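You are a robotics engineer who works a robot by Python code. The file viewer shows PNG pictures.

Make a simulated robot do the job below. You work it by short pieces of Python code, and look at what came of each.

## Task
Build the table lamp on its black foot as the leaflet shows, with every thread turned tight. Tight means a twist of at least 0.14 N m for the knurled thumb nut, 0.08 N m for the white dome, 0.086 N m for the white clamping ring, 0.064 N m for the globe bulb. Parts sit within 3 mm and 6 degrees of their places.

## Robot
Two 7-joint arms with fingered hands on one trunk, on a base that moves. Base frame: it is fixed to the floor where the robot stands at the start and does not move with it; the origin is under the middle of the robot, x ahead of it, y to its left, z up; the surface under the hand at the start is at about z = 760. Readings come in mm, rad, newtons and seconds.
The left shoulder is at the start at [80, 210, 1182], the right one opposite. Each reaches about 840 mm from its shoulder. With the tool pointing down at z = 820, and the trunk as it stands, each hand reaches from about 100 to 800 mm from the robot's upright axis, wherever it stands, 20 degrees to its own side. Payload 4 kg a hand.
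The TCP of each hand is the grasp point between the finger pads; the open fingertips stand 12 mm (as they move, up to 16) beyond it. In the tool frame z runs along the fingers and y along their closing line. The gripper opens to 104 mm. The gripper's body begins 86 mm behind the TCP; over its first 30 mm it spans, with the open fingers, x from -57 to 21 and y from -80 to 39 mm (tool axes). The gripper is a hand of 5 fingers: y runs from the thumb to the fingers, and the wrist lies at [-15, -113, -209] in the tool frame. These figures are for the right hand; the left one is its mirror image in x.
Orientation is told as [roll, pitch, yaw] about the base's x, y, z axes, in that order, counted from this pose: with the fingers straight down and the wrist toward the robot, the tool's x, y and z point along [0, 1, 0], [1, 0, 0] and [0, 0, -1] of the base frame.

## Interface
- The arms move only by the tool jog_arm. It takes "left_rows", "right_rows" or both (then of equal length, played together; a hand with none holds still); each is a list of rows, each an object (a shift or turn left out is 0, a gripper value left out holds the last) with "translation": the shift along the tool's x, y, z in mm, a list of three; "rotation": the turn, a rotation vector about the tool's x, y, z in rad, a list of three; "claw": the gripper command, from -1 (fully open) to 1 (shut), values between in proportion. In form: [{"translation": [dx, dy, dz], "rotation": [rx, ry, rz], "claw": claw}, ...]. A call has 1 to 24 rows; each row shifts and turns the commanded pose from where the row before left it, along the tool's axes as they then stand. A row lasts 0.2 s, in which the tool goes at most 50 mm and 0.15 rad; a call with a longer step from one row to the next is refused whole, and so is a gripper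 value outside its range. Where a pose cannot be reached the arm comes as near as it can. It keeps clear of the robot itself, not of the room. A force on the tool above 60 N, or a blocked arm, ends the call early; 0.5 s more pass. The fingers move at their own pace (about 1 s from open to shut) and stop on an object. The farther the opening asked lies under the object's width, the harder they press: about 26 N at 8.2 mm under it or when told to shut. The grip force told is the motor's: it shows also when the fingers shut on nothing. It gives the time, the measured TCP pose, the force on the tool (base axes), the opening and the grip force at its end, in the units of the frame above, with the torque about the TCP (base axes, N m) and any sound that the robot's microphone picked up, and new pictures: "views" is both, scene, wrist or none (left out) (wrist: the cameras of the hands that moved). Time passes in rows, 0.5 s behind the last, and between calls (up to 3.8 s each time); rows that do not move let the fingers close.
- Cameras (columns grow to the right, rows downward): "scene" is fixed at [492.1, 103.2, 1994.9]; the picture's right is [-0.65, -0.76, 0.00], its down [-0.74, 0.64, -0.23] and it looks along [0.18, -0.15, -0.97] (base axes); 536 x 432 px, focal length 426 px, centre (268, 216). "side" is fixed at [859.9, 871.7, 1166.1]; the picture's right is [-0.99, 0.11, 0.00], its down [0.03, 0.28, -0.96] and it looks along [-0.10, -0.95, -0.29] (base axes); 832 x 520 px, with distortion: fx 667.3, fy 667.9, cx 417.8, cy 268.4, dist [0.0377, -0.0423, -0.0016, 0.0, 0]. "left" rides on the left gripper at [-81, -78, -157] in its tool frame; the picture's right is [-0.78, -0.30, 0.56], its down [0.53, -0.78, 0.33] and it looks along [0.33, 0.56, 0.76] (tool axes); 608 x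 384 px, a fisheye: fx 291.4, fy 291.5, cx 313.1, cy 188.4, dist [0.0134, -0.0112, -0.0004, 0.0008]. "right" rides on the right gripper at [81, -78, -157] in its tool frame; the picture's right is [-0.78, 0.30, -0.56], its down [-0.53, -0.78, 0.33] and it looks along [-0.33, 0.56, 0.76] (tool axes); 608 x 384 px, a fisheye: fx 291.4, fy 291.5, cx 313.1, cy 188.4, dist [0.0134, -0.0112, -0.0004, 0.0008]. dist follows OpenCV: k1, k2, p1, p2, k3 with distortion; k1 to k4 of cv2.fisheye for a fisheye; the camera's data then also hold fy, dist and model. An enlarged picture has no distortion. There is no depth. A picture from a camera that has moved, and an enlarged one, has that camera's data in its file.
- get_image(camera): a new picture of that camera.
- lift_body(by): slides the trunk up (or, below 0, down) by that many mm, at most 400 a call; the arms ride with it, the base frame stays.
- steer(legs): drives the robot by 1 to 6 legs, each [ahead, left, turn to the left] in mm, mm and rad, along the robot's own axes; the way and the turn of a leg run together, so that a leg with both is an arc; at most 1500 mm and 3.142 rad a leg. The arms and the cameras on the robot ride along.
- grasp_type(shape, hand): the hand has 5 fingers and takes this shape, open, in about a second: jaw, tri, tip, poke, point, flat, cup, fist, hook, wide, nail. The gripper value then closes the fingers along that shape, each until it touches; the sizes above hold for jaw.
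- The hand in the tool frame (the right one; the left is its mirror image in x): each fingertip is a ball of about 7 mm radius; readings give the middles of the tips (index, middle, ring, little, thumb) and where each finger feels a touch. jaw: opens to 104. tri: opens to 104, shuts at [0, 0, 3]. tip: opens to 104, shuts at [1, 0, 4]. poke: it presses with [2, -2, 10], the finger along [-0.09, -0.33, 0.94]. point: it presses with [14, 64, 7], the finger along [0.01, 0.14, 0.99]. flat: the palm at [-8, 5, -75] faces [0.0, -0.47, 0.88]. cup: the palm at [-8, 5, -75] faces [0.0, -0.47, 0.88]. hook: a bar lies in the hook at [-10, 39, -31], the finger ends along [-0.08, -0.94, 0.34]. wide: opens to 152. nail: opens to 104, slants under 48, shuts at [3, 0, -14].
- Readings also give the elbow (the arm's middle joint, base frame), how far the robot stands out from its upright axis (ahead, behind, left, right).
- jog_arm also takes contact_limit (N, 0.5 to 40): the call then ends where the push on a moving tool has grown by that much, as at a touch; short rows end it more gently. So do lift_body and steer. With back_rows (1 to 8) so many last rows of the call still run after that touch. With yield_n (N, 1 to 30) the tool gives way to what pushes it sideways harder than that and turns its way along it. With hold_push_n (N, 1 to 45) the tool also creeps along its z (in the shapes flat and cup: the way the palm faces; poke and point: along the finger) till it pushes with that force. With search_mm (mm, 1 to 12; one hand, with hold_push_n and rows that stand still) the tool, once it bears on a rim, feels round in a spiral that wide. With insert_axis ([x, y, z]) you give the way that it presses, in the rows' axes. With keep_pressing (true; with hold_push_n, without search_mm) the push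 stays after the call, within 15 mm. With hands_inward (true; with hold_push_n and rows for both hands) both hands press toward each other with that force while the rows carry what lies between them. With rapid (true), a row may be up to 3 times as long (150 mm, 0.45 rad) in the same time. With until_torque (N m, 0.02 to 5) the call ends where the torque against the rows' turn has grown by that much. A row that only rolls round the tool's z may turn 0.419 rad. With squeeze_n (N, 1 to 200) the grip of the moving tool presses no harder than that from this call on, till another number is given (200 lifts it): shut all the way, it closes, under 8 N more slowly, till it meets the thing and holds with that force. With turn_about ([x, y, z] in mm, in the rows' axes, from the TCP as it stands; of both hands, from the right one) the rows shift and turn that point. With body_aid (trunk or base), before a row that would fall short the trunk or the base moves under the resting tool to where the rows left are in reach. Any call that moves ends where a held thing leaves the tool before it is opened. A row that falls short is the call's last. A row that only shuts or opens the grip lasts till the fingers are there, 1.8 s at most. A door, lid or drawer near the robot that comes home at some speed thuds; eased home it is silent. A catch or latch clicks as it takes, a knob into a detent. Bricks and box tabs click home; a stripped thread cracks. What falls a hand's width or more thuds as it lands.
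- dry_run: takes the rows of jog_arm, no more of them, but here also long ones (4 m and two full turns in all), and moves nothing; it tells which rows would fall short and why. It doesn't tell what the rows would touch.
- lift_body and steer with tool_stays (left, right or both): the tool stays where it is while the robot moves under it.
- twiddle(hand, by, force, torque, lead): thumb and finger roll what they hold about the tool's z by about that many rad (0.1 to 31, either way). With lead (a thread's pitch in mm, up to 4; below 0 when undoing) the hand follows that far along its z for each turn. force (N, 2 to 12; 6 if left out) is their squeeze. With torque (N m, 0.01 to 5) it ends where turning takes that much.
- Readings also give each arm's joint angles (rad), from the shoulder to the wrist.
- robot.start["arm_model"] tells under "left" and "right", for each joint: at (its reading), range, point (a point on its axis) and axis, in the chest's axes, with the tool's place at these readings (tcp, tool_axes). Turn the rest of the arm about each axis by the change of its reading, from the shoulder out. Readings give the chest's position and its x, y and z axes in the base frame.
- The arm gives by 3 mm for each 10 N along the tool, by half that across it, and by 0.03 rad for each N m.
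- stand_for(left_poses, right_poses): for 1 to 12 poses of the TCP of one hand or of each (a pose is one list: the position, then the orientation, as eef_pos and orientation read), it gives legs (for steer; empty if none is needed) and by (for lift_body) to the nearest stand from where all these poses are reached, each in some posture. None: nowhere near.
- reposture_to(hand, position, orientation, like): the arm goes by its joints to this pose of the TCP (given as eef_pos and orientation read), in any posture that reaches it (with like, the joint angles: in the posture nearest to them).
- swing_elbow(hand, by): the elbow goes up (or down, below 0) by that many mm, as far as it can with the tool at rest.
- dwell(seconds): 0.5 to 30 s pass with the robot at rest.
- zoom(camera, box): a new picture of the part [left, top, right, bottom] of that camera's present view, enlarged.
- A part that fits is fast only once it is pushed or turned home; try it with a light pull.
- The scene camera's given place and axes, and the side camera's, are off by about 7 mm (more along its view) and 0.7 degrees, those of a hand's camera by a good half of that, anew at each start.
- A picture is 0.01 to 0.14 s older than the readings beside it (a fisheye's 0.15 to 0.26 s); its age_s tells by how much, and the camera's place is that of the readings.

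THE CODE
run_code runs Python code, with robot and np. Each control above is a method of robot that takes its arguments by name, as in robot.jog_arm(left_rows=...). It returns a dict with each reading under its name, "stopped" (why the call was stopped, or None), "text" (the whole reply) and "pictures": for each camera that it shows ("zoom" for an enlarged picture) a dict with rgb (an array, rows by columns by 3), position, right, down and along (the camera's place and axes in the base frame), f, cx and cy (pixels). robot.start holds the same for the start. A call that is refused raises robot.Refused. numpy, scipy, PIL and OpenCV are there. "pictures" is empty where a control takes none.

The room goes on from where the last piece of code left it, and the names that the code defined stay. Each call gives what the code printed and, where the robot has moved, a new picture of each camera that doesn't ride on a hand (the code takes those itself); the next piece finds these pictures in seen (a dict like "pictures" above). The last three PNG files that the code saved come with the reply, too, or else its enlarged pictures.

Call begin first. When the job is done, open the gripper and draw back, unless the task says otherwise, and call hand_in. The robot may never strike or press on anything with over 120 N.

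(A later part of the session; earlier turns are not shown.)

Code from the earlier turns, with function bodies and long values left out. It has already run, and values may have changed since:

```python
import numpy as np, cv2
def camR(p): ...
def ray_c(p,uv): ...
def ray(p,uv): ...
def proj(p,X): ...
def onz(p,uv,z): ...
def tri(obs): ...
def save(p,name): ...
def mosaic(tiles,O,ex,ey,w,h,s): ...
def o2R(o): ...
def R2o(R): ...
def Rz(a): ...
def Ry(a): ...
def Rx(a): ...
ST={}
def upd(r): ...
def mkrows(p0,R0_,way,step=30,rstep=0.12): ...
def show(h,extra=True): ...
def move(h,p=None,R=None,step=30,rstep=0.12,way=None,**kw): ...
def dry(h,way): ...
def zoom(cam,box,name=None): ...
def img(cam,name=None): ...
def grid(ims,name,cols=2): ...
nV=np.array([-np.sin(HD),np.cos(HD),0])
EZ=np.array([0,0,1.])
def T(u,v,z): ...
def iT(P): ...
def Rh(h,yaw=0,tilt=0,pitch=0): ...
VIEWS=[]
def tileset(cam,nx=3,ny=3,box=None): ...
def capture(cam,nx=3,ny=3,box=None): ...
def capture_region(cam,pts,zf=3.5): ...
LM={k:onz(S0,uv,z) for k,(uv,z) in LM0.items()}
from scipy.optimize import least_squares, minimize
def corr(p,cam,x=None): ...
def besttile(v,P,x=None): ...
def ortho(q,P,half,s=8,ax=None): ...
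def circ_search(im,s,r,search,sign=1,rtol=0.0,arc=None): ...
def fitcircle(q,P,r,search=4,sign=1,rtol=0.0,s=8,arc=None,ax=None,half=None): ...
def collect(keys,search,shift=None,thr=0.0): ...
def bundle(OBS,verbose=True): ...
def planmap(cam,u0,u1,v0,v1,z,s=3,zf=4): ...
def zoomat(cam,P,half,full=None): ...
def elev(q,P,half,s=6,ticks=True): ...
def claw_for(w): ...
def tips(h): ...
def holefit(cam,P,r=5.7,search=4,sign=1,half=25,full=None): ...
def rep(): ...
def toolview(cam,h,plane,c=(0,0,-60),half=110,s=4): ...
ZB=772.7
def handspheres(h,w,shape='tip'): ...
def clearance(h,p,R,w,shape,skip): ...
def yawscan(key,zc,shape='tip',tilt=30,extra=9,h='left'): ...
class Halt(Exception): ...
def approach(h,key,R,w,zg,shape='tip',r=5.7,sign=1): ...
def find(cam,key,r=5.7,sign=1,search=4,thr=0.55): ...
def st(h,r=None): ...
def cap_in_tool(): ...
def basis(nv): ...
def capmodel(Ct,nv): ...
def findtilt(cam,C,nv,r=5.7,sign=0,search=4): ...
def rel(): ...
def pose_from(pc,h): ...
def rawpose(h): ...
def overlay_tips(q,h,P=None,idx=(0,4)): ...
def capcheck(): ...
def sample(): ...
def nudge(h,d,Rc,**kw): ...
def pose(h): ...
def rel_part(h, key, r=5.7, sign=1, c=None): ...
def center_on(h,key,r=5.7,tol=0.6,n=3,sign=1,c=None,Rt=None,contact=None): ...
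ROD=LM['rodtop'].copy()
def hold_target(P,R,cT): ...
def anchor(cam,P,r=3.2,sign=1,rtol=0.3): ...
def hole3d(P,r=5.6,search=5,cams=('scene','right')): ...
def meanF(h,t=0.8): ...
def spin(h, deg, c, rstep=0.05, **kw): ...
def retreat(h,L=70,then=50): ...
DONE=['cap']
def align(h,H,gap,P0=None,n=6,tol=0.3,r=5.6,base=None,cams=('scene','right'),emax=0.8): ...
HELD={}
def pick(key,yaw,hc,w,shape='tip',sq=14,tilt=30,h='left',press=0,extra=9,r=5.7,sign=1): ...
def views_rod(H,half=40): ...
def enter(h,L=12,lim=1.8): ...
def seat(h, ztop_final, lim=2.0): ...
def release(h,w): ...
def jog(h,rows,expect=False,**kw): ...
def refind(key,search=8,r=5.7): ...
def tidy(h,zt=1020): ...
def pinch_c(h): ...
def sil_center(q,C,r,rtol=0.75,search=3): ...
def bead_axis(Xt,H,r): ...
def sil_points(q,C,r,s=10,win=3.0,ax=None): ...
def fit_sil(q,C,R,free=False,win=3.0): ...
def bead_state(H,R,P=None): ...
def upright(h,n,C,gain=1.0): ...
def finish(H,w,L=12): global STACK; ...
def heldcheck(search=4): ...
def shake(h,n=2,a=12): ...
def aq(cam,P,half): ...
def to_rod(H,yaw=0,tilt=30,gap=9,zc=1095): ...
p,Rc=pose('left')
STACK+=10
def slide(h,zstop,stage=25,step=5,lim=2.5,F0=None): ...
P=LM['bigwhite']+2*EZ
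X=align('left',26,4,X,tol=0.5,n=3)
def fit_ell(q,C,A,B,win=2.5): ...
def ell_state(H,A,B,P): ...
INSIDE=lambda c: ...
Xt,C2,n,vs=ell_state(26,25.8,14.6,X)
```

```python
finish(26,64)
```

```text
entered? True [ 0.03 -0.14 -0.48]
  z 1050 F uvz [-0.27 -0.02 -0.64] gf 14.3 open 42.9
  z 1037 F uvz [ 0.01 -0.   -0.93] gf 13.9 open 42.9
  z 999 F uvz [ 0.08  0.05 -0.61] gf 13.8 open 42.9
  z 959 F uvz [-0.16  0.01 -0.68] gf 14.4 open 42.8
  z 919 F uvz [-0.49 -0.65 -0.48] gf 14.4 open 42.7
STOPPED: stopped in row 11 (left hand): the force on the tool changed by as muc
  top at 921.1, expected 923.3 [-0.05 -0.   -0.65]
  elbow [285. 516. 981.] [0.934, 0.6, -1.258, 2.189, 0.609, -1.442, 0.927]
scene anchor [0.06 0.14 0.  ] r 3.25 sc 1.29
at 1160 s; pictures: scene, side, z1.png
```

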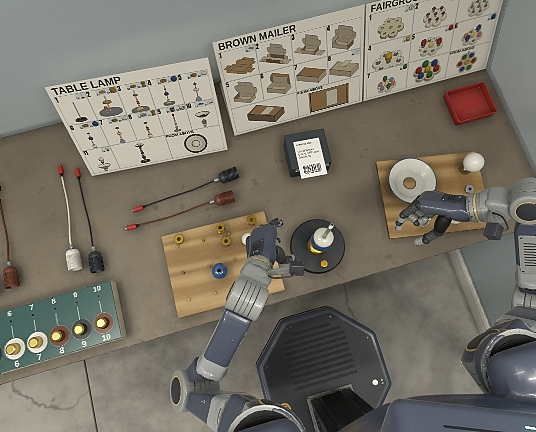

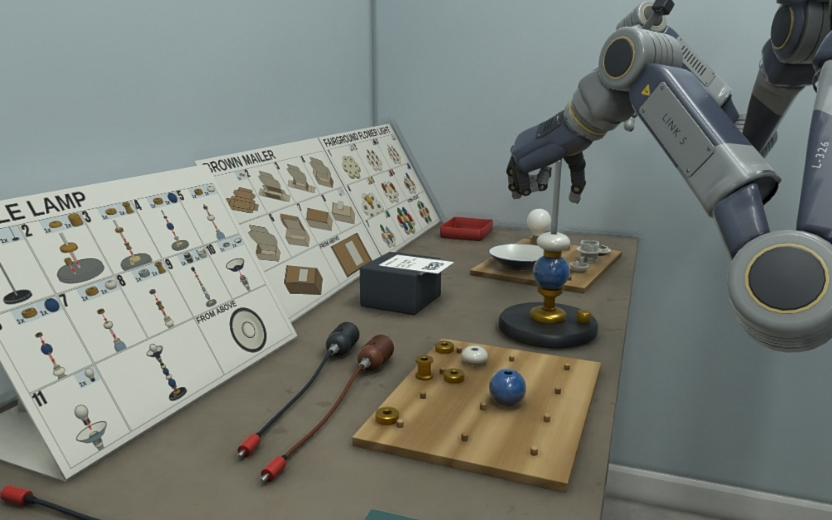

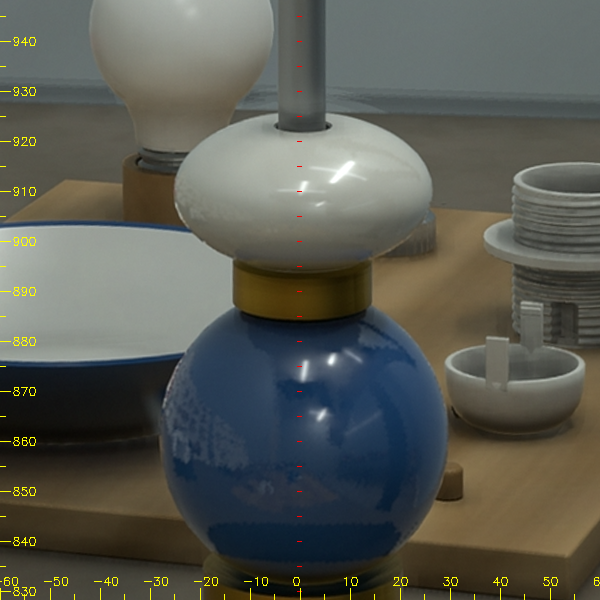

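```python
print(DONE)
for k in ['ringA','ringB','ringC']:
    refind(k)
    for t in [10,20]: yawscan(k,781,tilt=t)
keep=LM['ringC'].copy()
for ped in ['ringA','ringB','spoolA']:
    LM['ringC']=LM[ped].copy(); DONE.append(ped); print(ped,end=' '); yawscan('ringC',LM[ped][2]+5); DONE.pop()
LM['ringC']=keep
```

```text
['cap', 'knob', 'spoolB', 'disc', 'bigblue', 'ringD', 'bigwhite']
ringA shift [-0.18 -0.06  0.  ] sc 1.28
ringA -80:12 -70:8 -60:4 -50:0 -40:-3 -30:-6 -20:-7 -10:-5 0:-2 10:2 20:6 30:10 40:13 50:17 60:20 70:22 80:19
ringA -80:12 -70:8 -60:4 -50:1 -40:-3 -30:-6 -20:-7 -10:-5 0:-2 10:2 20:6 30:10 40:13 50:17 60:20 70:21 80:19
ringB shift [-0.14 -0.1   0.  ] sc 1.21
ringB -80:9 -70:5 -60:1 -50:-4 -40:-7 -30:-7 -20:-5 -10:-8 0:-8 10:-8 20:-7 30:-2 40:4 50:8 60:11 70:8 80:6
ringB -80:3 -70:2 -60:0 -50:-4 -40:-7 -30:-7 -20:-7 -10:-8 0:-8 10:-8 20:-5 30:-0 40:4 50:8 60:10 70:5 80:4
ringC shift [-0.1  -0.14  0.  ] sc 0.95
ringC -80:21 -70:16 -60:12 -50:7 -40:4 -30:1 -20:-1 -10:-5 0:-7 10:-7 20:-4 30:-0 40:3 50:7 60:11 70:15 80:17
ringC -80:21 -70:16 -60:12 -50:8 -40:4 -30:2 -20:-1 -10:-5 0:-7 10:-7 20:-4 30:-1 40:3 50:7 60:11 70:11 80:9
ringA ringC -80:13 -70:10 -60:6 -50:3 -40:0 -30:-1 -20:-1 -10:-1 0:1 10:4 20:7 30:11 40:14 50:18 60:21 70:23 80:20
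ringB ringC -80:3 -70:2 -60:1 -50:-0 -40:-2 -30:-2 -20:-6 -10:-8 0:-8 10:-8 20:-4 30:0 40:4 50:8 60:4 70:-1 80:-2
spoolA ringC -80:23 -70:26 -60:26 -50:23 -40:20 -30:17 -20:15 -10:14 0:14 10:14 20:14 30:14 40:15 50:15 60:15 70:16 80:18
at 1160 s; pictures: 2161_zoom.png, 2163_zoom.png, 2165_zoom.png
```

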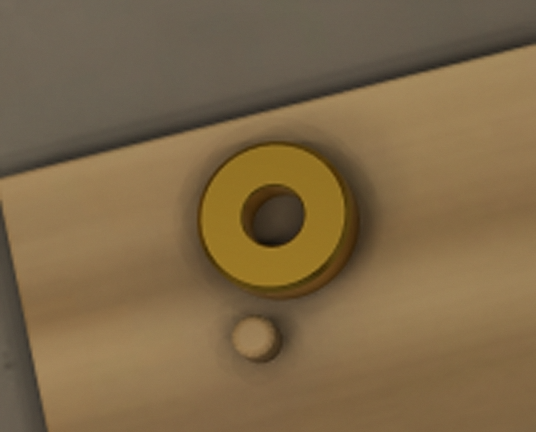

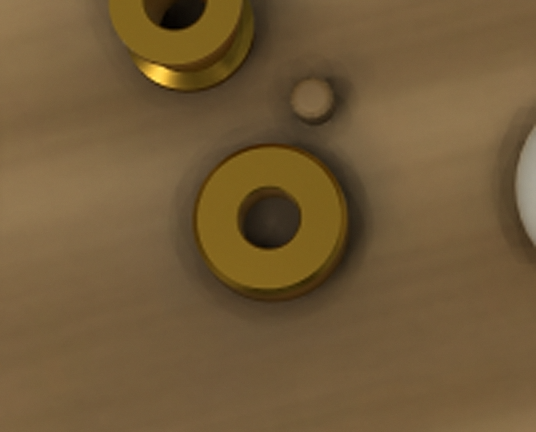

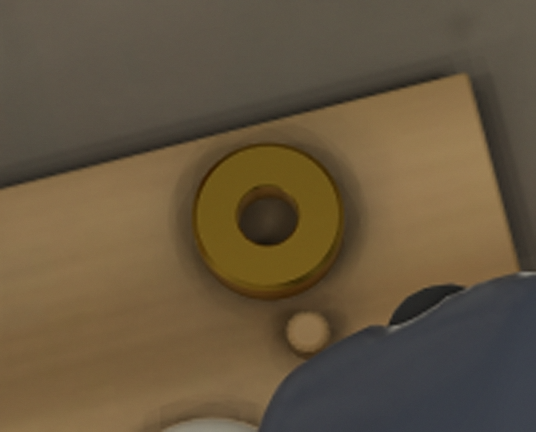

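```python
def rel_part(h,key,r=5.7,sign=1,c=None,search=4):
    full=img(h); pc,Rc=pose_from(full,h); p2,_=rawpose(h); dz=0.35*(p2[2]-pc[2]) if abs(p2[2]-pc[2])<5 else 0
    P=LM[key]-dz*EZ
    q=zoomat(h,P,30,full); X,rr,sc,vis=fitcircle(q,P,r,search,sign)
    if sc<0.8: X,rr,sc,vis=fitcircle(q,P,r,search,0)
    if sc<0.6: X,rr,sc,vis=fitcircle(q,P,r,8,0)
    if sc<0.6: save(q,'bad.png'); raise Halt('%s not found (%.2f)'%(key,sc))
    cc=pinch_c(h) if c is None else c
    e=X-(pc+Rc@cc)
    return e,Rc,Rc.T@(X-pc)
def ring_to_ped(key,ped='spoolA',yaw=0,tilt=12):
    HELD['c']=heldcheck(6); p,Rc=pose('left'); Rr=Rh('left',yaw,tilt)
    tg=LM[ped]+(10+8)*EZ-Rr@HELD['c']
    move('left',np.r_[p[:2],tg[2]+3],step=5)
    move('left',tg+3*EZ,Rr,step=9,rstep=0.06); HELD['c']=heldcheck(); tidy('left',1010)
    p,Rc=pose('left'); d=LM[ped]+(10+5)*EZ-(p+Rc@HELD['c']); print('  over pedestal, off',iT(-d).round(1)); nudge('left',d,Rc,contact_limit=2)
    dn=Rc.T@(-EZ); r=jog('left',[{'translation':list(dn*0.8)}]*12,contact_limit=1.6,expect=True)
    p,Rc=pose('left'); X=p+Rc@heldcheck(); print('  on pedestal',iT(X-LM[ped]).round(1))
    if not r['stopped'] or np.linalg.norm((X-LM[ped])[:2])>3.5: raise Halt('pedestal')
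    LM[key]=np.r_[X[:2],LM[ped][2]+10]
    jog('left',[{'claw':claw_for(40)}],squeeze_n=200)
def regrip(key,yaw=0,below=5,w=28,sq=14,tilt=30):
    R=Rh('left',yaw,tilt); c=pinch_c('left'); p,Rc=pose('left')
    move('left',LM[key]-below*EZ-R@c,R,step=3,rstep=0.07,contact_limit=2)
    dz=center_on('left',key,n=2,tol=0.7,contact=2); _,Rc=pose('left')
    if abs(dz-below)>1.3: nudge('left',(dz-below)*EZ,Rc,contact_limit=2)
    jog('left',[{'claw':1}],squeeze_n=4); rr=jog('left',[{'claw':1}],squeeze_n=sq); st('left',rr)
    e,Rc,ct=rel_part('left',key); HELD.update(key=key,c=ct,n=Rc.T@EZ,r=5.7,h='left',w=w); print('  top in tool',ct.round(2),'top above pinch %.1f'%e[2])
    p,Rc=pose('left'); move('left',p+12*EZ,step=2); heldcheck(); st('left')
move('left',T(620,430,950),Rh('left',30,15),step=30); tidy('left',1000)
pick('ringA',45,8,28,press=3.5,tilt=12,sq=10)
ring_to_ped('ringA')
P=LM['spoolA']; grid([elev(zoomat('side',P,40),P,35,8),zoomat('left',P+10*EZ,35)],'g.png')
```

```text
elbow [255. 544. 990.] [1.157, 0.667, -1.23, 1.957, 0.367, -1.48, 0.929]
  err uv [0.86 0.24] top above pinch -17.3
  err uv [ 0.11 -1.42] top above pinch -0.8
  err uv [ 0.16 -0.57] top above pinch -0.3
STOPPED: stopped in row 7 (left hand): the force on the tool changed by as much
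left pos [825.9 164.  784.2] ori [-0.208 -0.002  0.336] F [-1.0, 0.8, 0.0] T [0.0, -0.01, 0.0] open 38.2 gf 0.1
   tips [-0.1, 25.6, 3.9] [8.8, -4.2, -47.6] [-0.3, -25.9, 3.5] touch None meanF None
left pos [825.3 163.7 784.6] ori [-0.208 -0.002  0.336] F [-1.7, 0.8, 2.8] T [-0.02, 0.09, 0.0] open 24.5 gf 9.5
   tips [-0.2, 18.6, 4.1] [8.0, -4.0, -58.2] [-1.1, -19.4, 3.5] touch [[-0.1, 14.8, 4.1], None, None, None, [1.3, -16.5, 5.8]] meanF [-1.07, -0.42, 3.01]
  top in tool [0.43 0.1  2.33] top above pinch 1.1
   held top in tool [0.6  0.   2.29] sc 1.16 open 24.4
  weight [ 0.22 -0.12  0.11]
   held top in tool [0.32 0.02 2.35] sc 1.17 open 24.5
   held top in tool [0.29 0.11 2.36] sc 0.90 open 24.5
  elbow [ 279.  552. 1000.] [1.065, 0.702, -1.429, 1.485, 0.628, -0.92, 0.435]
  over pedestal, off [-0.2  0.4  5.2]
STOPPED: stopped in row 10 (left hand): the force on the tool changed by as muc
   held top in tool [ 0.03 -0.1   2.41] sc 1.00 open 24.4
  on pedestal [ 0.2 -0.3  8.3]
at 1185 s; pictures: scene, side, g.png
```

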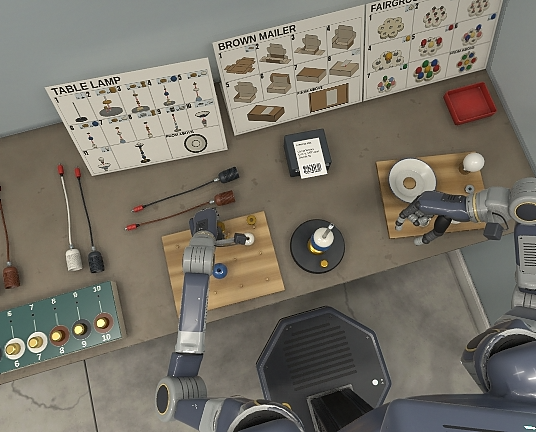

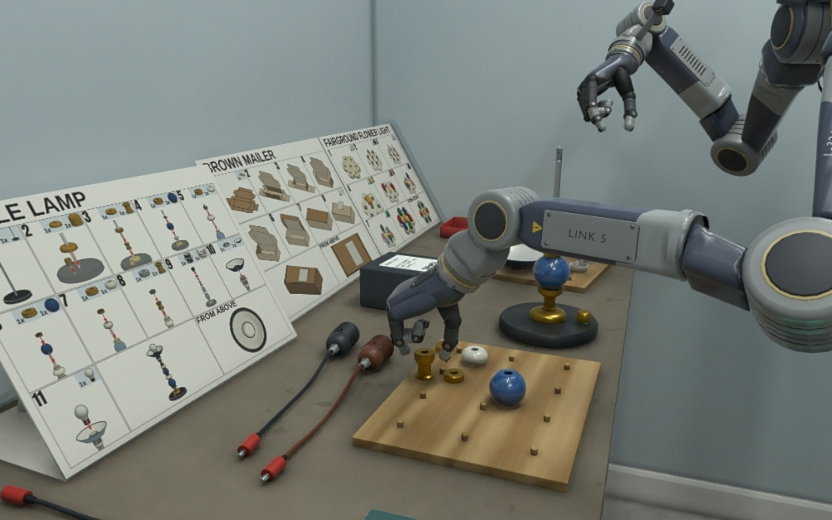

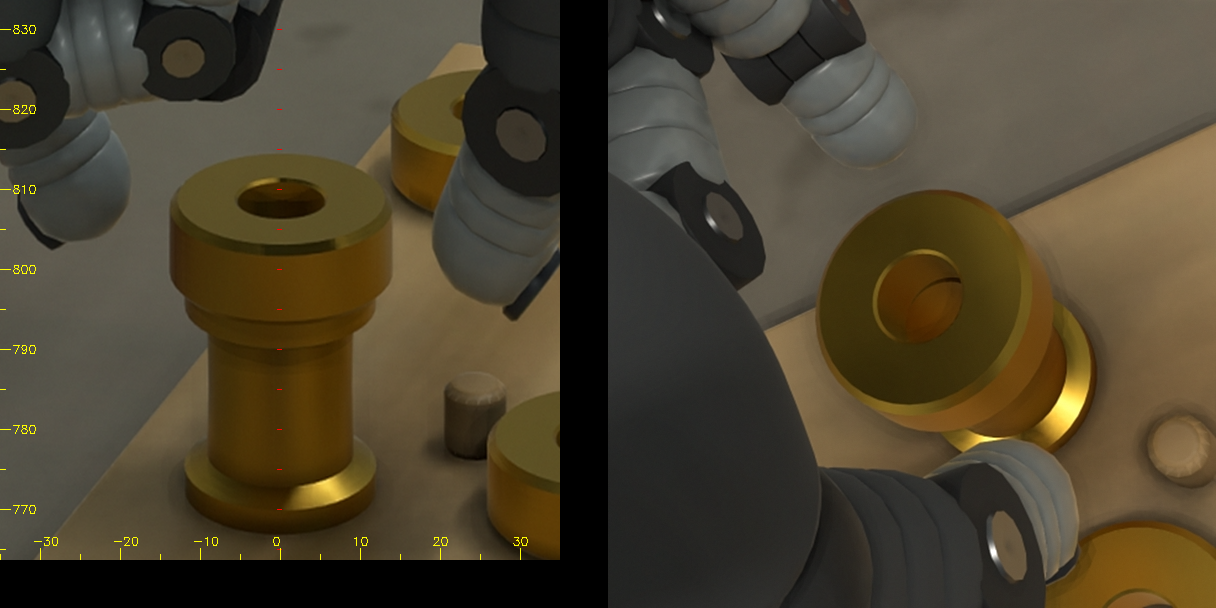

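```python
regrip('ringA')
X=to_rod(10); X=align('left',10,3,X,tol=0.4); views_rod(10,25)
finish(10,42)
```

```text
err uv [-1.13  0.6 ] top above pinch 4.8
  err uv [-0.45 -0.61] top above pinch 4.3
  err uv [ 0.64 -0.36] top above pinch 5.0
left pos [769.3  55.4 806.6] ori [-0.524  0.001 -0.447] F [-0.2, -0.1, 0.3] T [0.0, 0.0, -0.01] open 23.3 gf 13.7
   tips [0.2, 17.8, 4.5] [7.5, -2.0, -57.7] [0.4, -19.2, 2.7] touch [[0.6, 13.8, 3.5], None, None, None, [0.2, -13.3, 2.6]] meanF [0.23, -0.17, -0.23]
  top in tool [-3.43 -0.43 -0.65] top above pinch 5.1
   held top in tool [-3.41 -0.23 -0.66] sc 1.22 open 23.3
left pos [768.5  54.6 819. ] ori [-0.524  0.001 -0.447] F [-0.1, 0.4, -0.3] T [0.02, -0.02, -0.01] open 23.3 gf 14.2
   tips [0.2, 17.8, 4.5] [8.1, -3.1, -58.0] [0.4, -19.2, 2.7] touch [[0.0, 14.1, 3.6], None, None, None, [0.7, -13.5, 2.8]] meanF None
  elbow [ 262.  559. 1005.] [1.157, 0.724, -1.346, 1.443, 1.098, -0.901, 0.206]
  elbow [ 208.  568. 1003.] [1.429, 0.721, -1.421, 1.826, 1.058, -1.108, 0.351]
   held top in tool [-4.61  0.29  0.03] sc 1.12 open 20.5
scene anchor [0.06 0.14 0.  ] r 3.25 sc 1.26
right anchor [1.42 0.26 0.  ] r 3.15 sc 1.33
  elbow [ 440.  509. 1100.] [0.447, 1.152, -1.216, 2.096, 0.728, -1.524, 1.552]
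[ 1.72  1.36 18.88] [1.17, 1.12] 0.13
  off [1.73 1.37 5.82] [1.17, 1.1] 0.1
  off [-0.51  0.35 -0.14] [1.23, 1.19] 0.13
  off [-1.26  0.61  0.17] [1.22, 1.16] 0.22
  off [ 0.26 -0.2  -0.53] [1.22, 1.18] 0.14
  entered? True [-0.11  0.04 -0.21]
  z 1043 F uvz [ 0.2   0.15 -0.43] gf 14.1 open 21.2
  z 1032 F uvz [-0.04 -0.24  0.2 ] gf 14.0 open 21.2
  z 992 F uvz [-0.31  0.02 -0.38] gf 14.2 open 20.2
  z 952 F uvz [-0.84  0.12  0.25] gf 14.0 open 21.2
  z 938 F uvz [-0.13 -0.15 -0.34] gf 14.1 open 21.4
STOPPED: stopped in row 9 (left hand): the force on the tool changed by as much
  top at 934.4, expected 933.3 [-0.14 -1.14  1.3 ]
  elbow [ 308.  555. 1015.] [0.946, 0.798, -1.293, 2.21, 0.721, -1.417, 1.082]
scene anchor [0.06 0.14 0.  ] r 3.25 sc 1.29
at 1228 s; pictures: scene, side, g.png, z1.png
```

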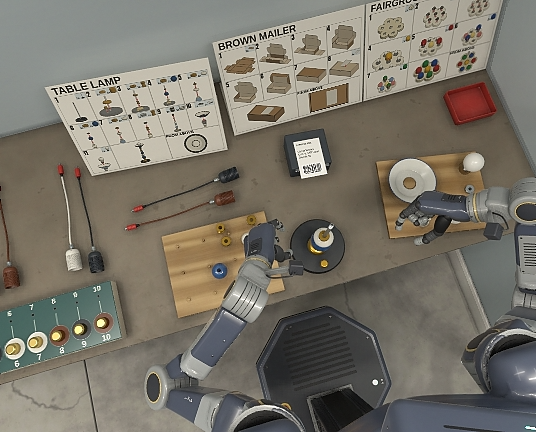

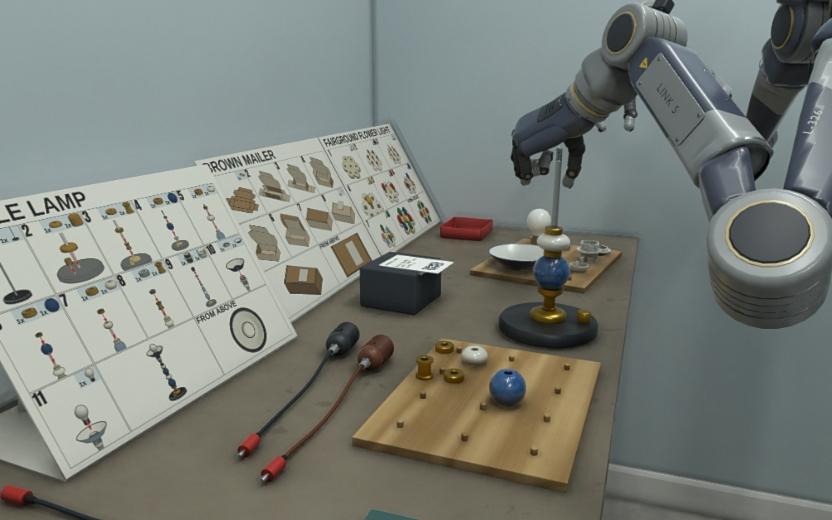

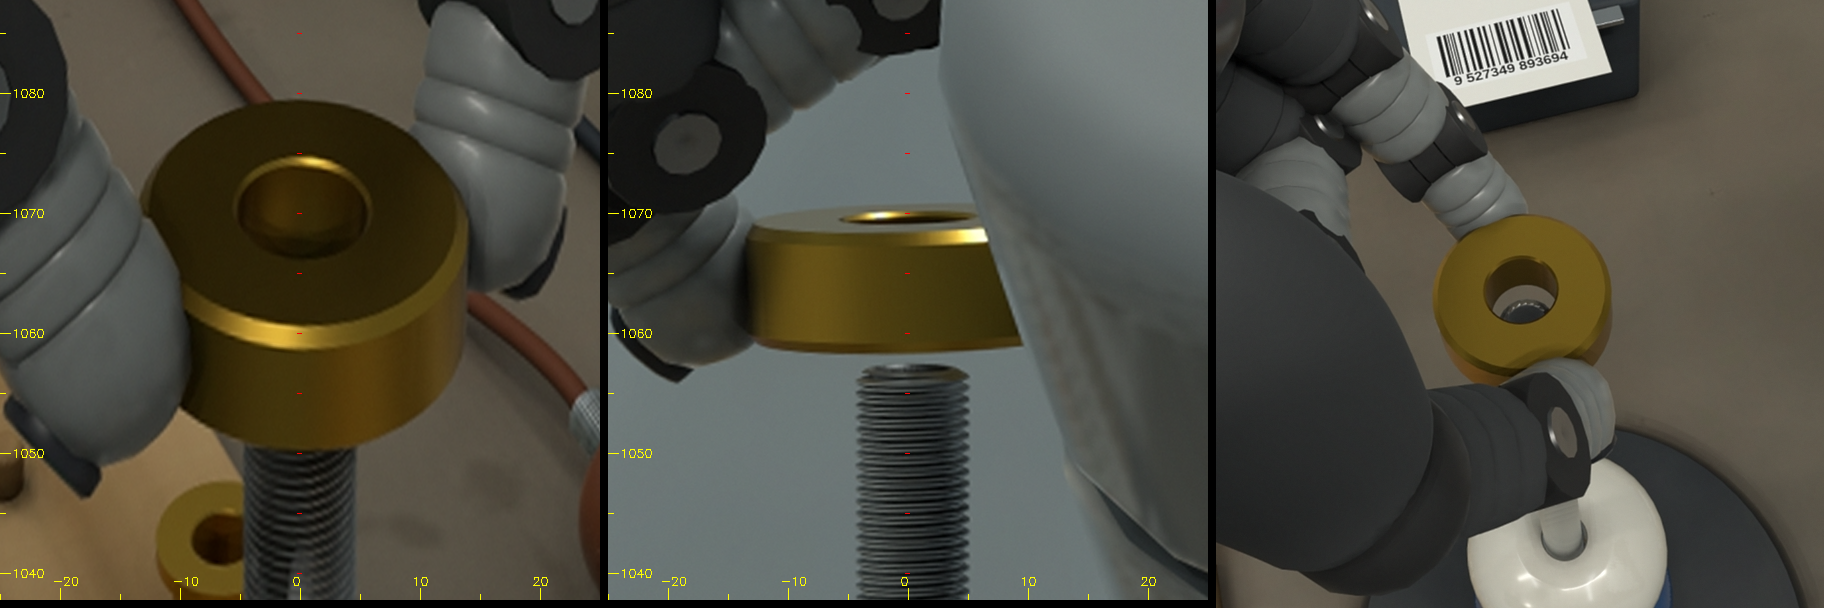

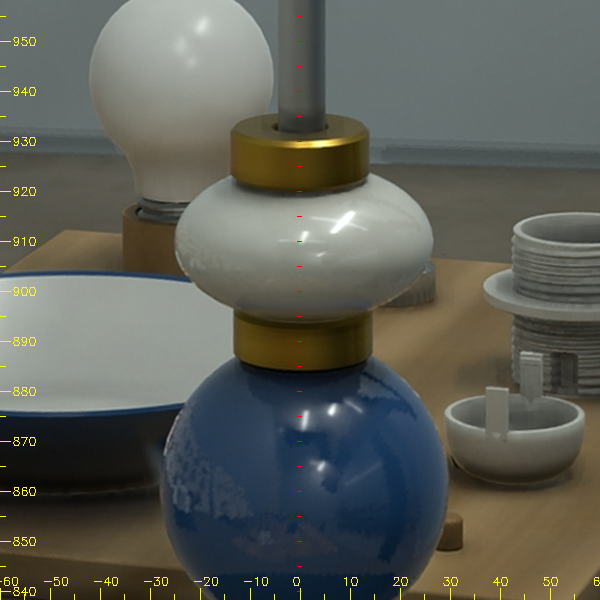

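```python
def pinch_c(h): return np.array([0.1 if h=='left' else 0.0,0,3.7])
refind('smallblue'); yawscan('smallblue',792,'tri')
move('left',T(590,400,950),Rh('left',-25,30),step=30); tidy('left',1000)
pick('smallblue',-25,19,44,shape='tri',sq=16,extra=10); st('left')
X=to_rod(40,gap=10); X=align('left',40,5,X,tol=0.8,n=2)
INSIDE=lambda c:c[2]>c[0]+12; BGGREY=True
q=corr(besttile(VIEWS[-1],LM['smallblue']-20*EZ),'side'); X0,RB,n,im=fit_sil(q,LM['smallblue']-20*EZ,22.2,True); print('R',RB,n,iT(X0-LM['smallblue']))
Xt,C2,n,vs=bead_state(40,RB,X); grid(vs[2:]+[im],'g.png',3)
```

```text
smallblue shift [-0.1  -0.14  0.  ] sc 1.29
smallblue -80:7 -70:8 -60:13 -50:14 -40:16 -30:17 -20:17 -10:17 0:11 10:6 20:1 30:-2 40:-2 50:0 60:5 70:7 80:9
  elbow [ 265.  556. 1000.] [1.157, 0.735, -0.991, 1.566, 1.34, -1.494, -0.199]
  err uv [-0.25  2.38] top above pinch -16.8
  err uv [ 0.81 -0.84] top above pinch -17.5
  err uv [ 0.45 -1.6 ] top above pinch -17.6
  err uv [-0.57 -0.1 ] top above pinch 21.9
left pos [677.1 135.8 793.6] ori [-0.526  0.001 -0.879] F [0.2, 0.2, 0.0] T [-0.01, -0.02, 0.01] open 37.1 gf 16.5
   tips [-9.0, 25.0, 4.6] [8.8, 24.9, 3.8] [-0.5, -27.8, 3.0] touch [[-7.5, 20.7, 3.4], [7.0, 21.1, 3.7], None, None, [-1.0, -22.5, 2.6]] meanF [0.03, 0.12, 0.0]
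  top in tool [-11.18   0.3  -15.15] top above pinch 22.0
   held top in tool [-11.15   0.1  -15.17] sc 1.43 open 36.7
  weight [-0.13 -0.52 -0.45]
left pos [674.3 133.8 807.7] ori [-0.526  0.001 -0.879] F [0.1, 0.2, -1.6] T [-0.01, -0.01, -0.01] open 36.7 gf 15.3
   tips [-9.0, 25.0, 4.6] [8.8, 24.9, 3.8] [-0.5, -27.8, 3.0] touch [[-7.2, 20.0, 4.6], [7.7, 20.4, 2.9], None, None, [-0.8, -22.4, 1.4]] meanF [-0.13, -0.52, -0.45]
  elbow [212. 506. 963.] [1.363, 0.49, -1.093, 1.531, 1.203, -1.48, -0.459]
  elbow [221. 508. 962.] [1.297, 0.503, -1.026, 1.768, 0.976, -1.36, 0.115]
   held top in tool [-10.97  -0.17 -15.27] sc 1.32 open 36.1
scene anchor [0.06 0.14 0.  ] r 3.25 sc 1.29
right anchor [0.98 0.86 0.  ] r 3.15 sc 1.32
  elbow [ 433.  473. 1071.] [0.339, 1.047, -1.051, 2.089, 0.665, -1.66, 1.436]
[ 0.94 -0.11 49.3 ] [1.14, 1.41] 0.04
  off [ 0.92 -0.25  4.4 ] [1.13, 1.4] 0.07
  off [0.46 1.   2.54] [1.13, 1.38] 0.22
  off [-0.24 -0.49 -1.25] [1.11, 1.42] 0.42
R 22.995078536743193 55 [  0.2837726   -0.14611906 -19.5994986 ]
  top [-0.26 -0.49 43.77] centre [-0.41  0.09 24.07] res 0.39 0.50 lean deg uv [ 0.5 -1.7]
at 1255 s; pictures: scene, side, g.png
```

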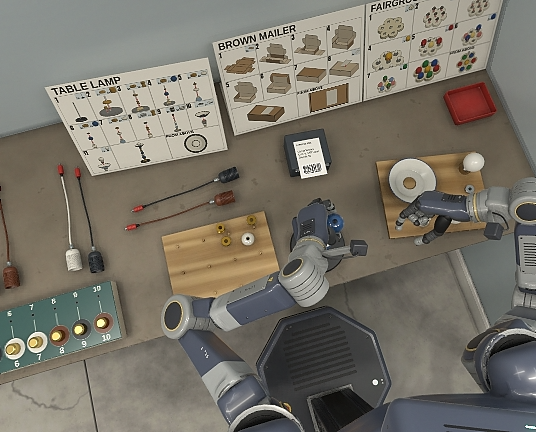

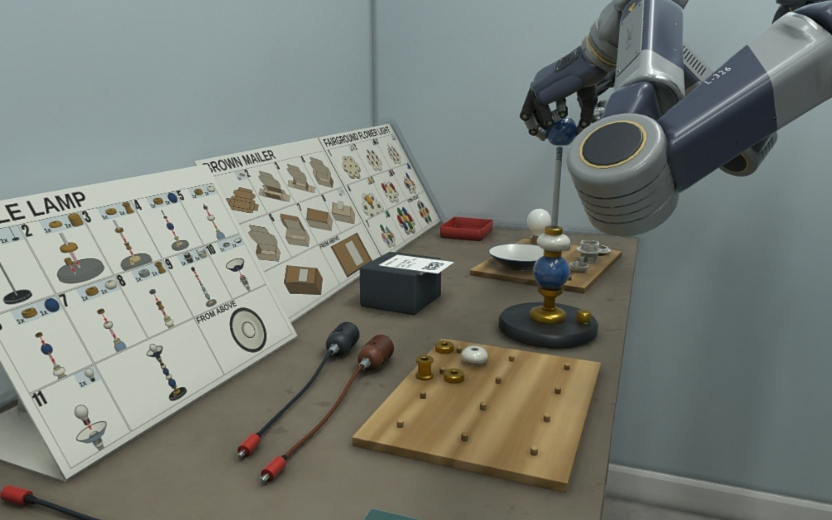

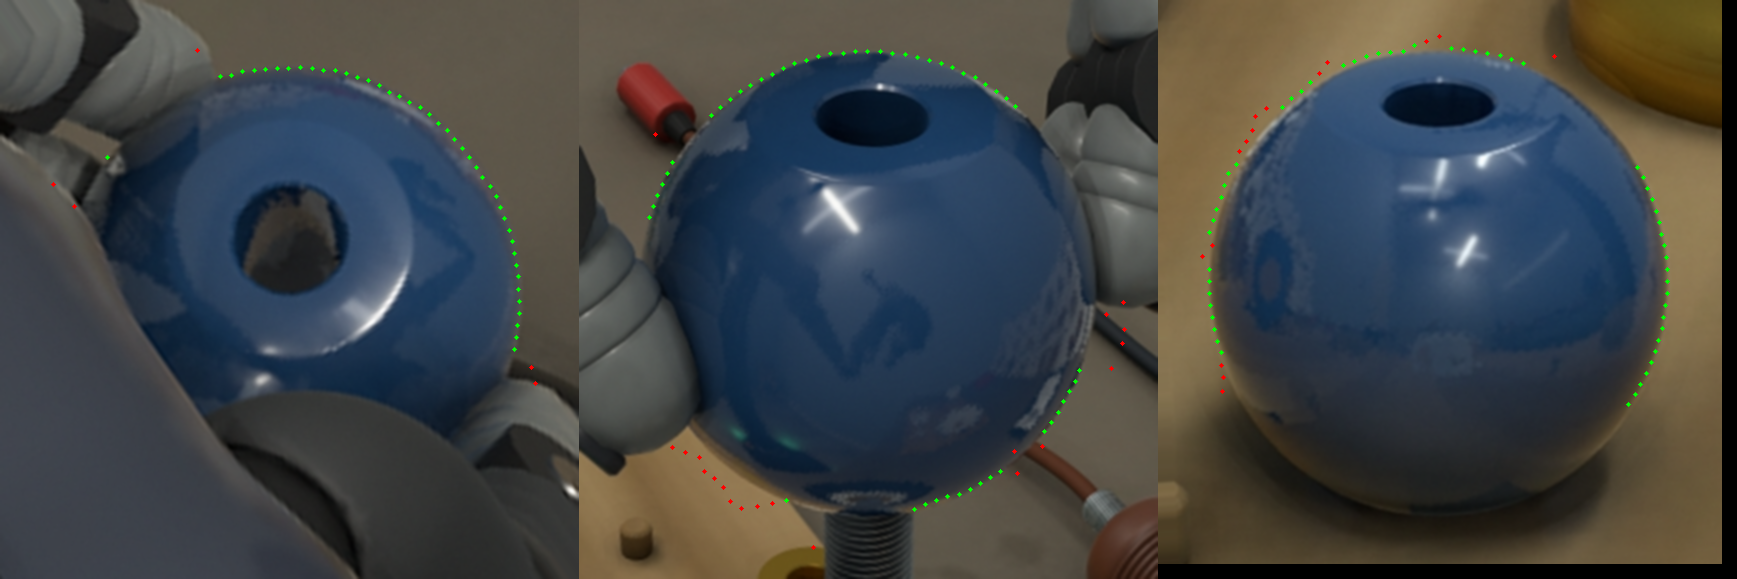

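```python
Xt,C2,n,vs=ell_state(40,22.35,23.2,X)
X=align('left',40,4,Xt,tol=0.35,n=4)
finish(40,58)
```

```text
top [-0.24 -0.52 43.79] centre [-0.59 -0.5  24.64] res 0.36 0.46 lean deg uv [ 1.  -0.1]
  off [-0.24 -0.5  -0.24] [1.11, 1.41] 0.4
  off [-0.14 -0.32 -0.76] [1.14, 1.41] 0.18
  entered? True [ 0.03  0.25 -0.41]
  z 1056 F uvz [ 0.24 -0.06 -0.81] gf 16.0 open 35.7
  z 1043 F uvz [ 0.2  -0.   -0.76] gf 15.8 open 36.4
  z 1030 F uvz [ 0.73 -1.47  0.31] gf 16.3 open 36.4
  z 991 F uvz [-0.87  0.33 -0.31] gf 16.3 open 35.7
  z 961 F uvz [ 0.28 -0.93 -0.17] gf 15.2 open 35.8
STOPPED: stopped in row 10 (left hand): the force on the tool changed by as muc
  top at 973.9, expected 973.3 [0.04 0.21 0.99]
  elbow [ 338.  560. 1033.] [0.871, 0.892, -1.211, 2.215, 0.787, -1.47, 1.145]
scene anchor [0.06 0.14 0.  ] r 3.25 sc 1.29
at 1281 s; pictures: scene, side, z1.png
```

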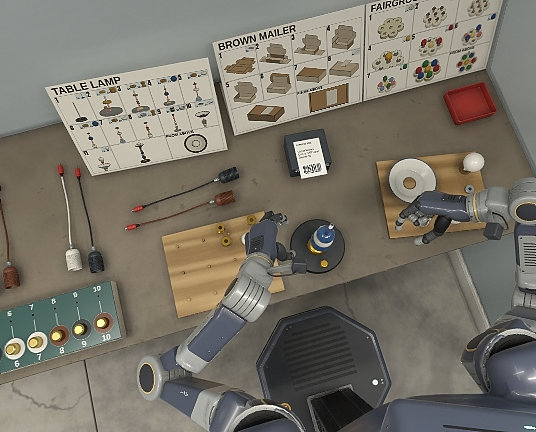

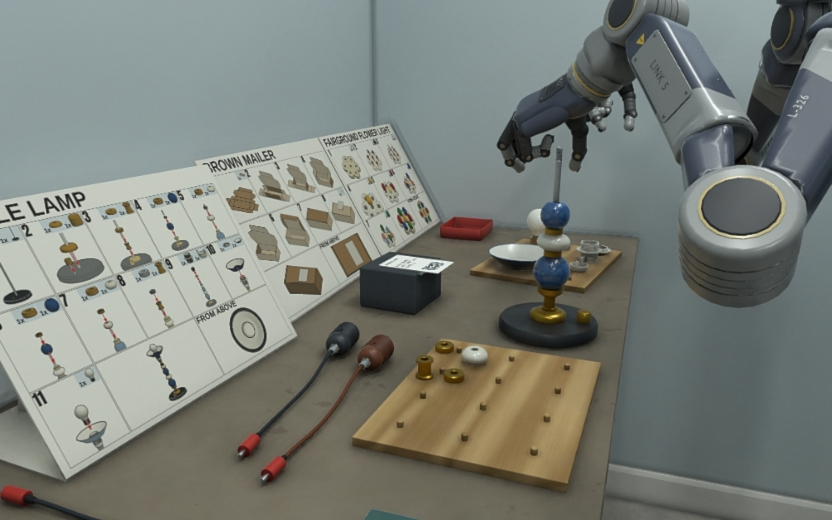

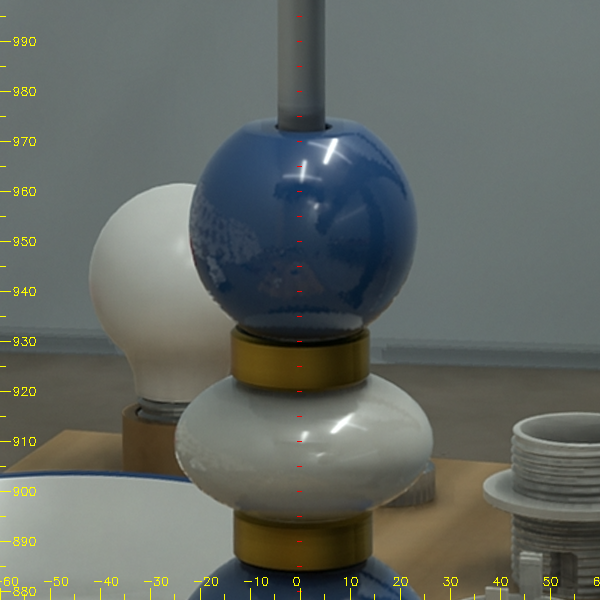

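```python
import inspect
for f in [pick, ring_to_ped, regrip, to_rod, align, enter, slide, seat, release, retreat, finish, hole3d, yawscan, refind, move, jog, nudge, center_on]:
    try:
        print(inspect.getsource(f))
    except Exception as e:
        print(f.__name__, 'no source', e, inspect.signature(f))
r=robot.get_image(camera='scene')
save(r['pictures']['scene']['rgb'],'s.png') if False else None
```

```text
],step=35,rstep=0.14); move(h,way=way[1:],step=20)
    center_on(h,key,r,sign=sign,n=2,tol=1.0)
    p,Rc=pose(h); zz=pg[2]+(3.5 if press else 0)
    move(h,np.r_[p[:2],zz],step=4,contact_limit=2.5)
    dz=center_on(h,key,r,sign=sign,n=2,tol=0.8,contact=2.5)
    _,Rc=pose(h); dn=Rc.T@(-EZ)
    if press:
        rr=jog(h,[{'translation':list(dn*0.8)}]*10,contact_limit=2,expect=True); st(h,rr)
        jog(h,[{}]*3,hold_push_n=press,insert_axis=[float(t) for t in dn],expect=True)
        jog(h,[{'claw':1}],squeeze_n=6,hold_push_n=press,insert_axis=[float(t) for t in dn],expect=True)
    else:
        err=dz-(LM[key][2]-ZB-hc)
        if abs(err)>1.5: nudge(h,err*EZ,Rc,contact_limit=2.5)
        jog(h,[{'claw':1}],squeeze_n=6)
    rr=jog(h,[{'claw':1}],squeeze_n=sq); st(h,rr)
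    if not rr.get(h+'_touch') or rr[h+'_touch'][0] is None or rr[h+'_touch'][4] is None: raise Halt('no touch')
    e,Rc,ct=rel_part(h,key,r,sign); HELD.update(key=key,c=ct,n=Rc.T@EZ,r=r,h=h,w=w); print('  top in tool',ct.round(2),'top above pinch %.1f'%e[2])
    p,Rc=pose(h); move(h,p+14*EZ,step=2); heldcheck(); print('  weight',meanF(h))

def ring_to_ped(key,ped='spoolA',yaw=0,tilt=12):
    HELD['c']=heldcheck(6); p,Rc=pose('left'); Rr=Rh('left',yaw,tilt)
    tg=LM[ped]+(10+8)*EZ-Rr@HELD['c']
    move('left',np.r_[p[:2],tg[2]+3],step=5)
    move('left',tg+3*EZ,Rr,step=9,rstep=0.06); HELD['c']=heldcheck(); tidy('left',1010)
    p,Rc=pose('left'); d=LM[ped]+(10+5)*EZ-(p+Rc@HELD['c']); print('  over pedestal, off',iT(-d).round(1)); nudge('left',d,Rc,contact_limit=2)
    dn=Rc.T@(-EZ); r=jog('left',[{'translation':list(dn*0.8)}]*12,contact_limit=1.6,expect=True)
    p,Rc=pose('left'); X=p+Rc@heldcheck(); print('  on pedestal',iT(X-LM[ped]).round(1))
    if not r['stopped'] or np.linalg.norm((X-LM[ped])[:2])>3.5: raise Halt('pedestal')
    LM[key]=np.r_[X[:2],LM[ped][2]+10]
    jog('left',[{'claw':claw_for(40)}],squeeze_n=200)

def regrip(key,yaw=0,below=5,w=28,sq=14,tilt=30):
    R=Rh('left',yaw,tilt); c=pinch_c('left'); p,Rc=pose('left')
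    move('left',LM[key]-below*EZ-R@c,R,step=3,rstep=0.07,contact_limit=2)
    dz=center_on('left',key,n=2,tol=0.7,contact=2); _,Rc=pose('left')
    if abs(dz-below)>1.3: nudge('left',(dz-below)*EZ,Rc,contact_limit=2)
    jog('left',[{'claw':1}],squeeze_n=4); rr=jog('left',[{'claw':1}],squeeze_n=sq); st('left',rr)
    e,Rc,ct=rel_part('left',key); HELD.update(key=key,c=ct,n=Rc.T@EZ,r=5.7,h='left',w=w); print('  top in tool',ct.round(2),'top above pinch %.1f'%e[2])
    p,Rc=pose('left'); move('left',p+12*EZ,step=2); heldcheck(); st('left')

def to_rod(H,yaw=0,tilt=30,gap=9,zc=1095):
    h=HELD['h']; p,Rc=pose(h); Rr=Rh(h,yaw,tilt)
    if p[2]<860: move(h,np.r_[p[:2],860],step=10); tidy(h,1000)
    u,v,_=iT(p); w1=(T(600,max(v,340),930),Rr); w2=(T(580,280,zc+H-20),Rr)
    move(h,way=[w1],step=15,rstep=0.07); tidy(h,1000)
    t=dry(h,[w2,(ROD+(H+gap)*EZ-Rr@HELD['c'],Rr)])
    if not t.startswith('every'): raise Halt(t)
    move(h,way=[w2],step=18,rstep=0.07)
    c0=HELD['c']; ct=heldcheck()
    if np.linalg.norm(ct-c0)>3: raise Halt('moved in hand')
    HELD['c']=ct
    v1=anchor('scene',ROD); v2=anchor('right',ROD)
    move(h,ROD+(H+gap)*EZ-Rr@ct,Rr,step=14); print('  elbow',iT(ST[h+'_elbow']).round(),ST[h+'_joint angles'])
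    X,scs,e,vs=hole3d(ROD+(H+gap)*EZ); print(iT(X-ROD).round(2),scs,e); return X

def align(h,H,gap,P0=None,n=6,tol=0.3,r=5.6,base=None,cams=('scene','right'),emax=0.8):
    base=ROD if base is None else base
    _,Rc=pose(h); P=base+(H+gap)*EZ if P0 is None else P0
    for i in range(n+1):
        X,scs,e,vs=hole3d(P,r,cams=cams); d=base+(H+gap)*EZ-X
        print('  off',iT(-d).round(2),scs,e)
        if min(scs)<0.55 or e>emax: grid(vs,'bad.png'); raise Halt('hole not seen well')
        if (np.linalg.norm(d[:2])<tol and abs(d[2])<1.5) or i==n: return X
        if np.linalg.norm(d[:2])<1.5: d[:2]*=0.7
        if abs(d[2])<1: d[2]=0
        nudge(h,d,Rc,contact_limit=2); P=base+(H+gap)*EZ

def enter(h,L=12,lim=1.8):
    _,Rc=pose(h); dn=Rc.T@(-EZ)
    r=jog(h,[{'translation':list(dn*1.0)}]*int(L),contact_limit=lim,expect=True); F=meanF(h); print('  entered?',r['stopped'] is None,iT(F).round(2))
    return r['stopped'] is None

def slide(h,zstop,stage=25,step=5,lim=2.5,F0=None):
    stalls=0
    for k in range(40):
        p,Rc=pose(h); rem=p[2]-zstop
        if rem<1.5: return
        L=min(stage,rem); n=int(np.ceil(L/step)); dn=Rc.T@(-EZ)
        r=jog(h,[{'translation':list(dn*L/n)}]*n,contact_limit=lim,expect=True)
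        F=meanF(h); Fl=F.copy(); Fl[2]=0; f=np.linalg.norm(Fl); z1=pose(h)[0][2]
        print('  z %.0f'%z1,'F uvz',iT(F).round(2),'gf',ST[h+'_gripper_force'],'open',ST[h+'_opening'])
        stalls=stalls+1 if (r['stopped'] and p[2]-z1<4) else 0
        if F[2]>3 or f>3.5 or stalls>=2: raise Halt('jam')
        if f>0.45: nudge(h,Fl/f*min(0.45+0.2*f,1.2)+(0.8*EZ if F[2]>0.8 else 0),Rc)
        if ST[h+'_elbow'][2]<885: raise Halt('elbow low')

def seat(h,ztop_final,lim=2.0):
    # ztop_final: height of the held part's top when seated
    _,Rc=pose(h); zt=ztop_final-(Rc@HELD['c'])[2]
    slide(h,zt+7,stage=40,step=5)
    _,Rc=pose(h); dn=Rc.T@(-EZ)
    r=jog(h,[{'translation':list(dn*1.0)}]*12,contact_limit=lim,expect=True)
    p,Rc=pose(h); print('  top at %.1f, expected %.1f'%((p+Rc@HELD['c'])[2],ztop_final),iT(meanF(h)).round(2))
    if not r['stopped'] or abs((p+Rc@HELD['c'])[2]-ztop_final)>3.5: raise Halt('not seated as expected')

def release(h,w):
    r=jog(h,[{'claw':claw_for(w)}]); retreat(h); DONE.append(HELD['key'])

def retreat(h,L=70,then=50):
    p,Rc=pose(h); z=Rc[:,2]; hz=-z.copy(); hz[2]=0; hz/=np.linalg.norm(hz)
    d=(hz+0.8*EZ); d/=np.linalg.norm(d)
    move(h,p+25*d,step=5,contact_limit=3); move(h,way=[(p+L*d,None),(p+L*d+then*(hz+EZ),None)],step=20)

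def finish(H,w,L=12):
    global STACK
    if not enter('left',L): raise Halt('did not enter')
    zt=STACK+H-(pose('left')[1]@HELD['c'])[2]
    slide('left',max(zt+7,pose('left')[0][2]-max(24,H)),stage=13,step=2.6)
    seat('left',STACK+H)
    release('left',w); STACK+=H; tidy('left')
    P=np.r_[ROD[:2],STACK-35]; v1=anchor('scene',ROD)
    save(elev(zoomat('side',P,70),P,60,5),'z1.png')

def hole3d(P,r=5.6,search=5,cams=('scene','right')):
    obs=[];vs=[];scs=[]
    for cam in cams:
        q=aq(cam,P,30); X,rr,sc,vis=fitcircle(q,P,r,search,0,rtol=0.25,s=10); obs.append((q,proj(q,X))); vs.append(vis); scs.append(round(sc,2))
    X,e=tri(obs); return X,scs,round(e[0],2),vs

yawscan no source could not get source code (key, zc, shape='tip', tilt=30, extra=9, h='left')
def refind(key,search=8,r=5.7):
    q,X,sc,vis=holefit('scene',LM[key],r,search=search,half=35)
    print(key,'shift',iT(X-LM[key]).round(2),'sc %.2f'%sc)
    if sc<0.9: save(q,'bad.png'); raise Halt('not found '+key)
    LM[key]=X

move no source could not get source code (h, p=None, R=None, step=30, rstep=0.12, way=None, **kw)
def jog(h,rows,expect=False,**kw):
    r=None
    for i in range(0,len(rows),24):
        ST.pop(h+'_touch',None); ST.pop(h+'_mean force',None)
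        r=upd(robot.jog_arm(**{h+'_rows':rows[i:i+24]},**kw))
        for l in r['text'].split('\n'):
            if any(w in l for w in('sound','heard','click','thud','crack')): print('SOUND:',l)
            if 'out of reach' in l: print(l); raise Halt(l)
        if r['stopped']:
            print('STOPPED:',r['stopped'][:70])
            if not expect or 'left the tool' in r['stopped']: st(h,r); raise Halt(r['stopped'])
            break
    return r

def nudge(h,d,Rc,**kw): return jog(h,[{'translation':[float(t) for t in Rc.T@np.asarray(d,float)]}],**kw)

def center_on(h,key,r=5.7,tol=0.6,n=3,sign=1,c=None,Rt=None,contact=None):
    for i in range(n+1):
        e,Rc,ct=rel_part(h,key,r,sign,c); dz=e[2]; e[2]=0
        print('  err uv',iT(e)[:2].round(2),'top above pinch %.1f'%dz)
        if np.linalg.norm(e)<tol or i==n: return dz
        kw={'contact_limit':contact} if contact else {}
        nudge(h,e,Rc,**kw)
at 1281 s; pictures: none, as the robot has not moved
```

```python
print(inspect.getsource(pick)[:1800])
for k in ['ringB','ringC','spoolA']:
    refind(k)
print(DONE)
print(yawscan('ringB',ZB+8,'tip',12))
print(yawscan('ringC',ZB+8,'tip',12))
r=robot.get_image(camera='scene')
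from PIL import Image
Image.fromarray(r['pictures']['scene']['rgb']).resize((1072,864)).save('s.png')
```

```text
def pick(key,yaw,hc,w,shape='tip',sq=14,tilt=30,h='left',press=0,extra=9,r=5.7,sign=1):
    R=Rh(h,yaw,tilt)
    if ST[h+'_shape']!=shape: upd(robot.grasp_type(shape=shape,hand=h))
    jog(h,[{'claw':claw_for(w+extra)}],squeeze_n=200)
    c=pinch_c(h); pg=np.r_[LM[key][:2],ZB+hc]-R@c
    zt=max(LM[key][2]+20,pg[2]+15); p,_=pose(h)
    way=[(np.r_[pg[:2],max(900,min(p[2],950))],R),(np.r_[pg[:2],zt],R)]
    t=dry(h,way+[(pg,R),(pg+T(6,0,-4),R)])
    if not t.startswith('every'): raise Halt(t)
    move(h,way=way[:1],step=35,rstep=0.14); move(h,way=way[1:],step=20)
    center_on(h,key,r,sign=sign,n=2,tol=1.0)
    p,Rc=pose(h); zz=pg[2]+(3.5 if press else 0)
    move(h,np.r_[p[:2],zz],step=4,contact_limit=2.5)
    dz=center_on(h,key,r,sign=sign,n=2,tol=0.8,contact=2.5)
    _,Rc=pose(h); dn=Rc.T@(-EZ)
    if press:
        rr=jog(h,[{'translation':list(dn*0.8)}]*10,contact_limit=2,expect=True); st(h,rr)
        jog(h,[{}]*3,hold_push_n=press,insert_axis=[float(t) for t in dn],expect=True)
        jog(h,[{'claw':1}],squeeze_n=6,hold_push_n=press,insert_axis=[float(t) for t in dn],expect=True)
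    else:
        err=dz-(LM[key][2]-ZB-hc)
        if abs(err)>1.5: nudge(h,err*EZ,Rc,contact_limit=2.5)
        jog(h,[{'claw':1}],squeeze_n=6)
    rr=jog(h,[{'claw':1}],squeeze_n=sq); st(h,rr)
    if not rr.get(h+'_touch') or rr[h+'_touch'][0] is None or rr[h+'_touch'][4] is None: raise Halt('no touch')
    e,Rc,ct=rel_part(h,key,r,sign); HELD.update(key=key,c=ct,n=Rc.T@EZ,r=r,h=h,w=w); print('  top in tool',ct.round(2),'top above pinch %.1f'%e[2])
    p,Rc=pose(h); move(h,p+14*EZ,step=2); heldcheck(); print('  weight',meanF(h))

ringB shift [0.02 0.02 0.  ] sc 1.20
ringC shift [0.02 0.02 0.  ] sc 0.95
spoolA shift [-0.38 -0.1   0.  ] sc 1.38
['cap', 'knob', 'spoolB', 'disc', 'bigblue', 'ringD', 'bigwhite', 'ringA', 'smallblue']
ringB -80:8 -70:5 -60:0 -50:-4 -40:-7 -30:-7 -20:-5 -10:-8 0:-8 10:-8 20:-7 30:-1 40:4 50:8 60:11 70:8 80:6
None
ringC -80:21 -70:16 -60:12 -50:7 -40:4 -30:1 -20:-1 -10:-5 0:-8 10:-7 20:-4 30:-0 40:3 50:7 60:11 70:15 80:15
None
at 1281 s; pictures: s.png
```

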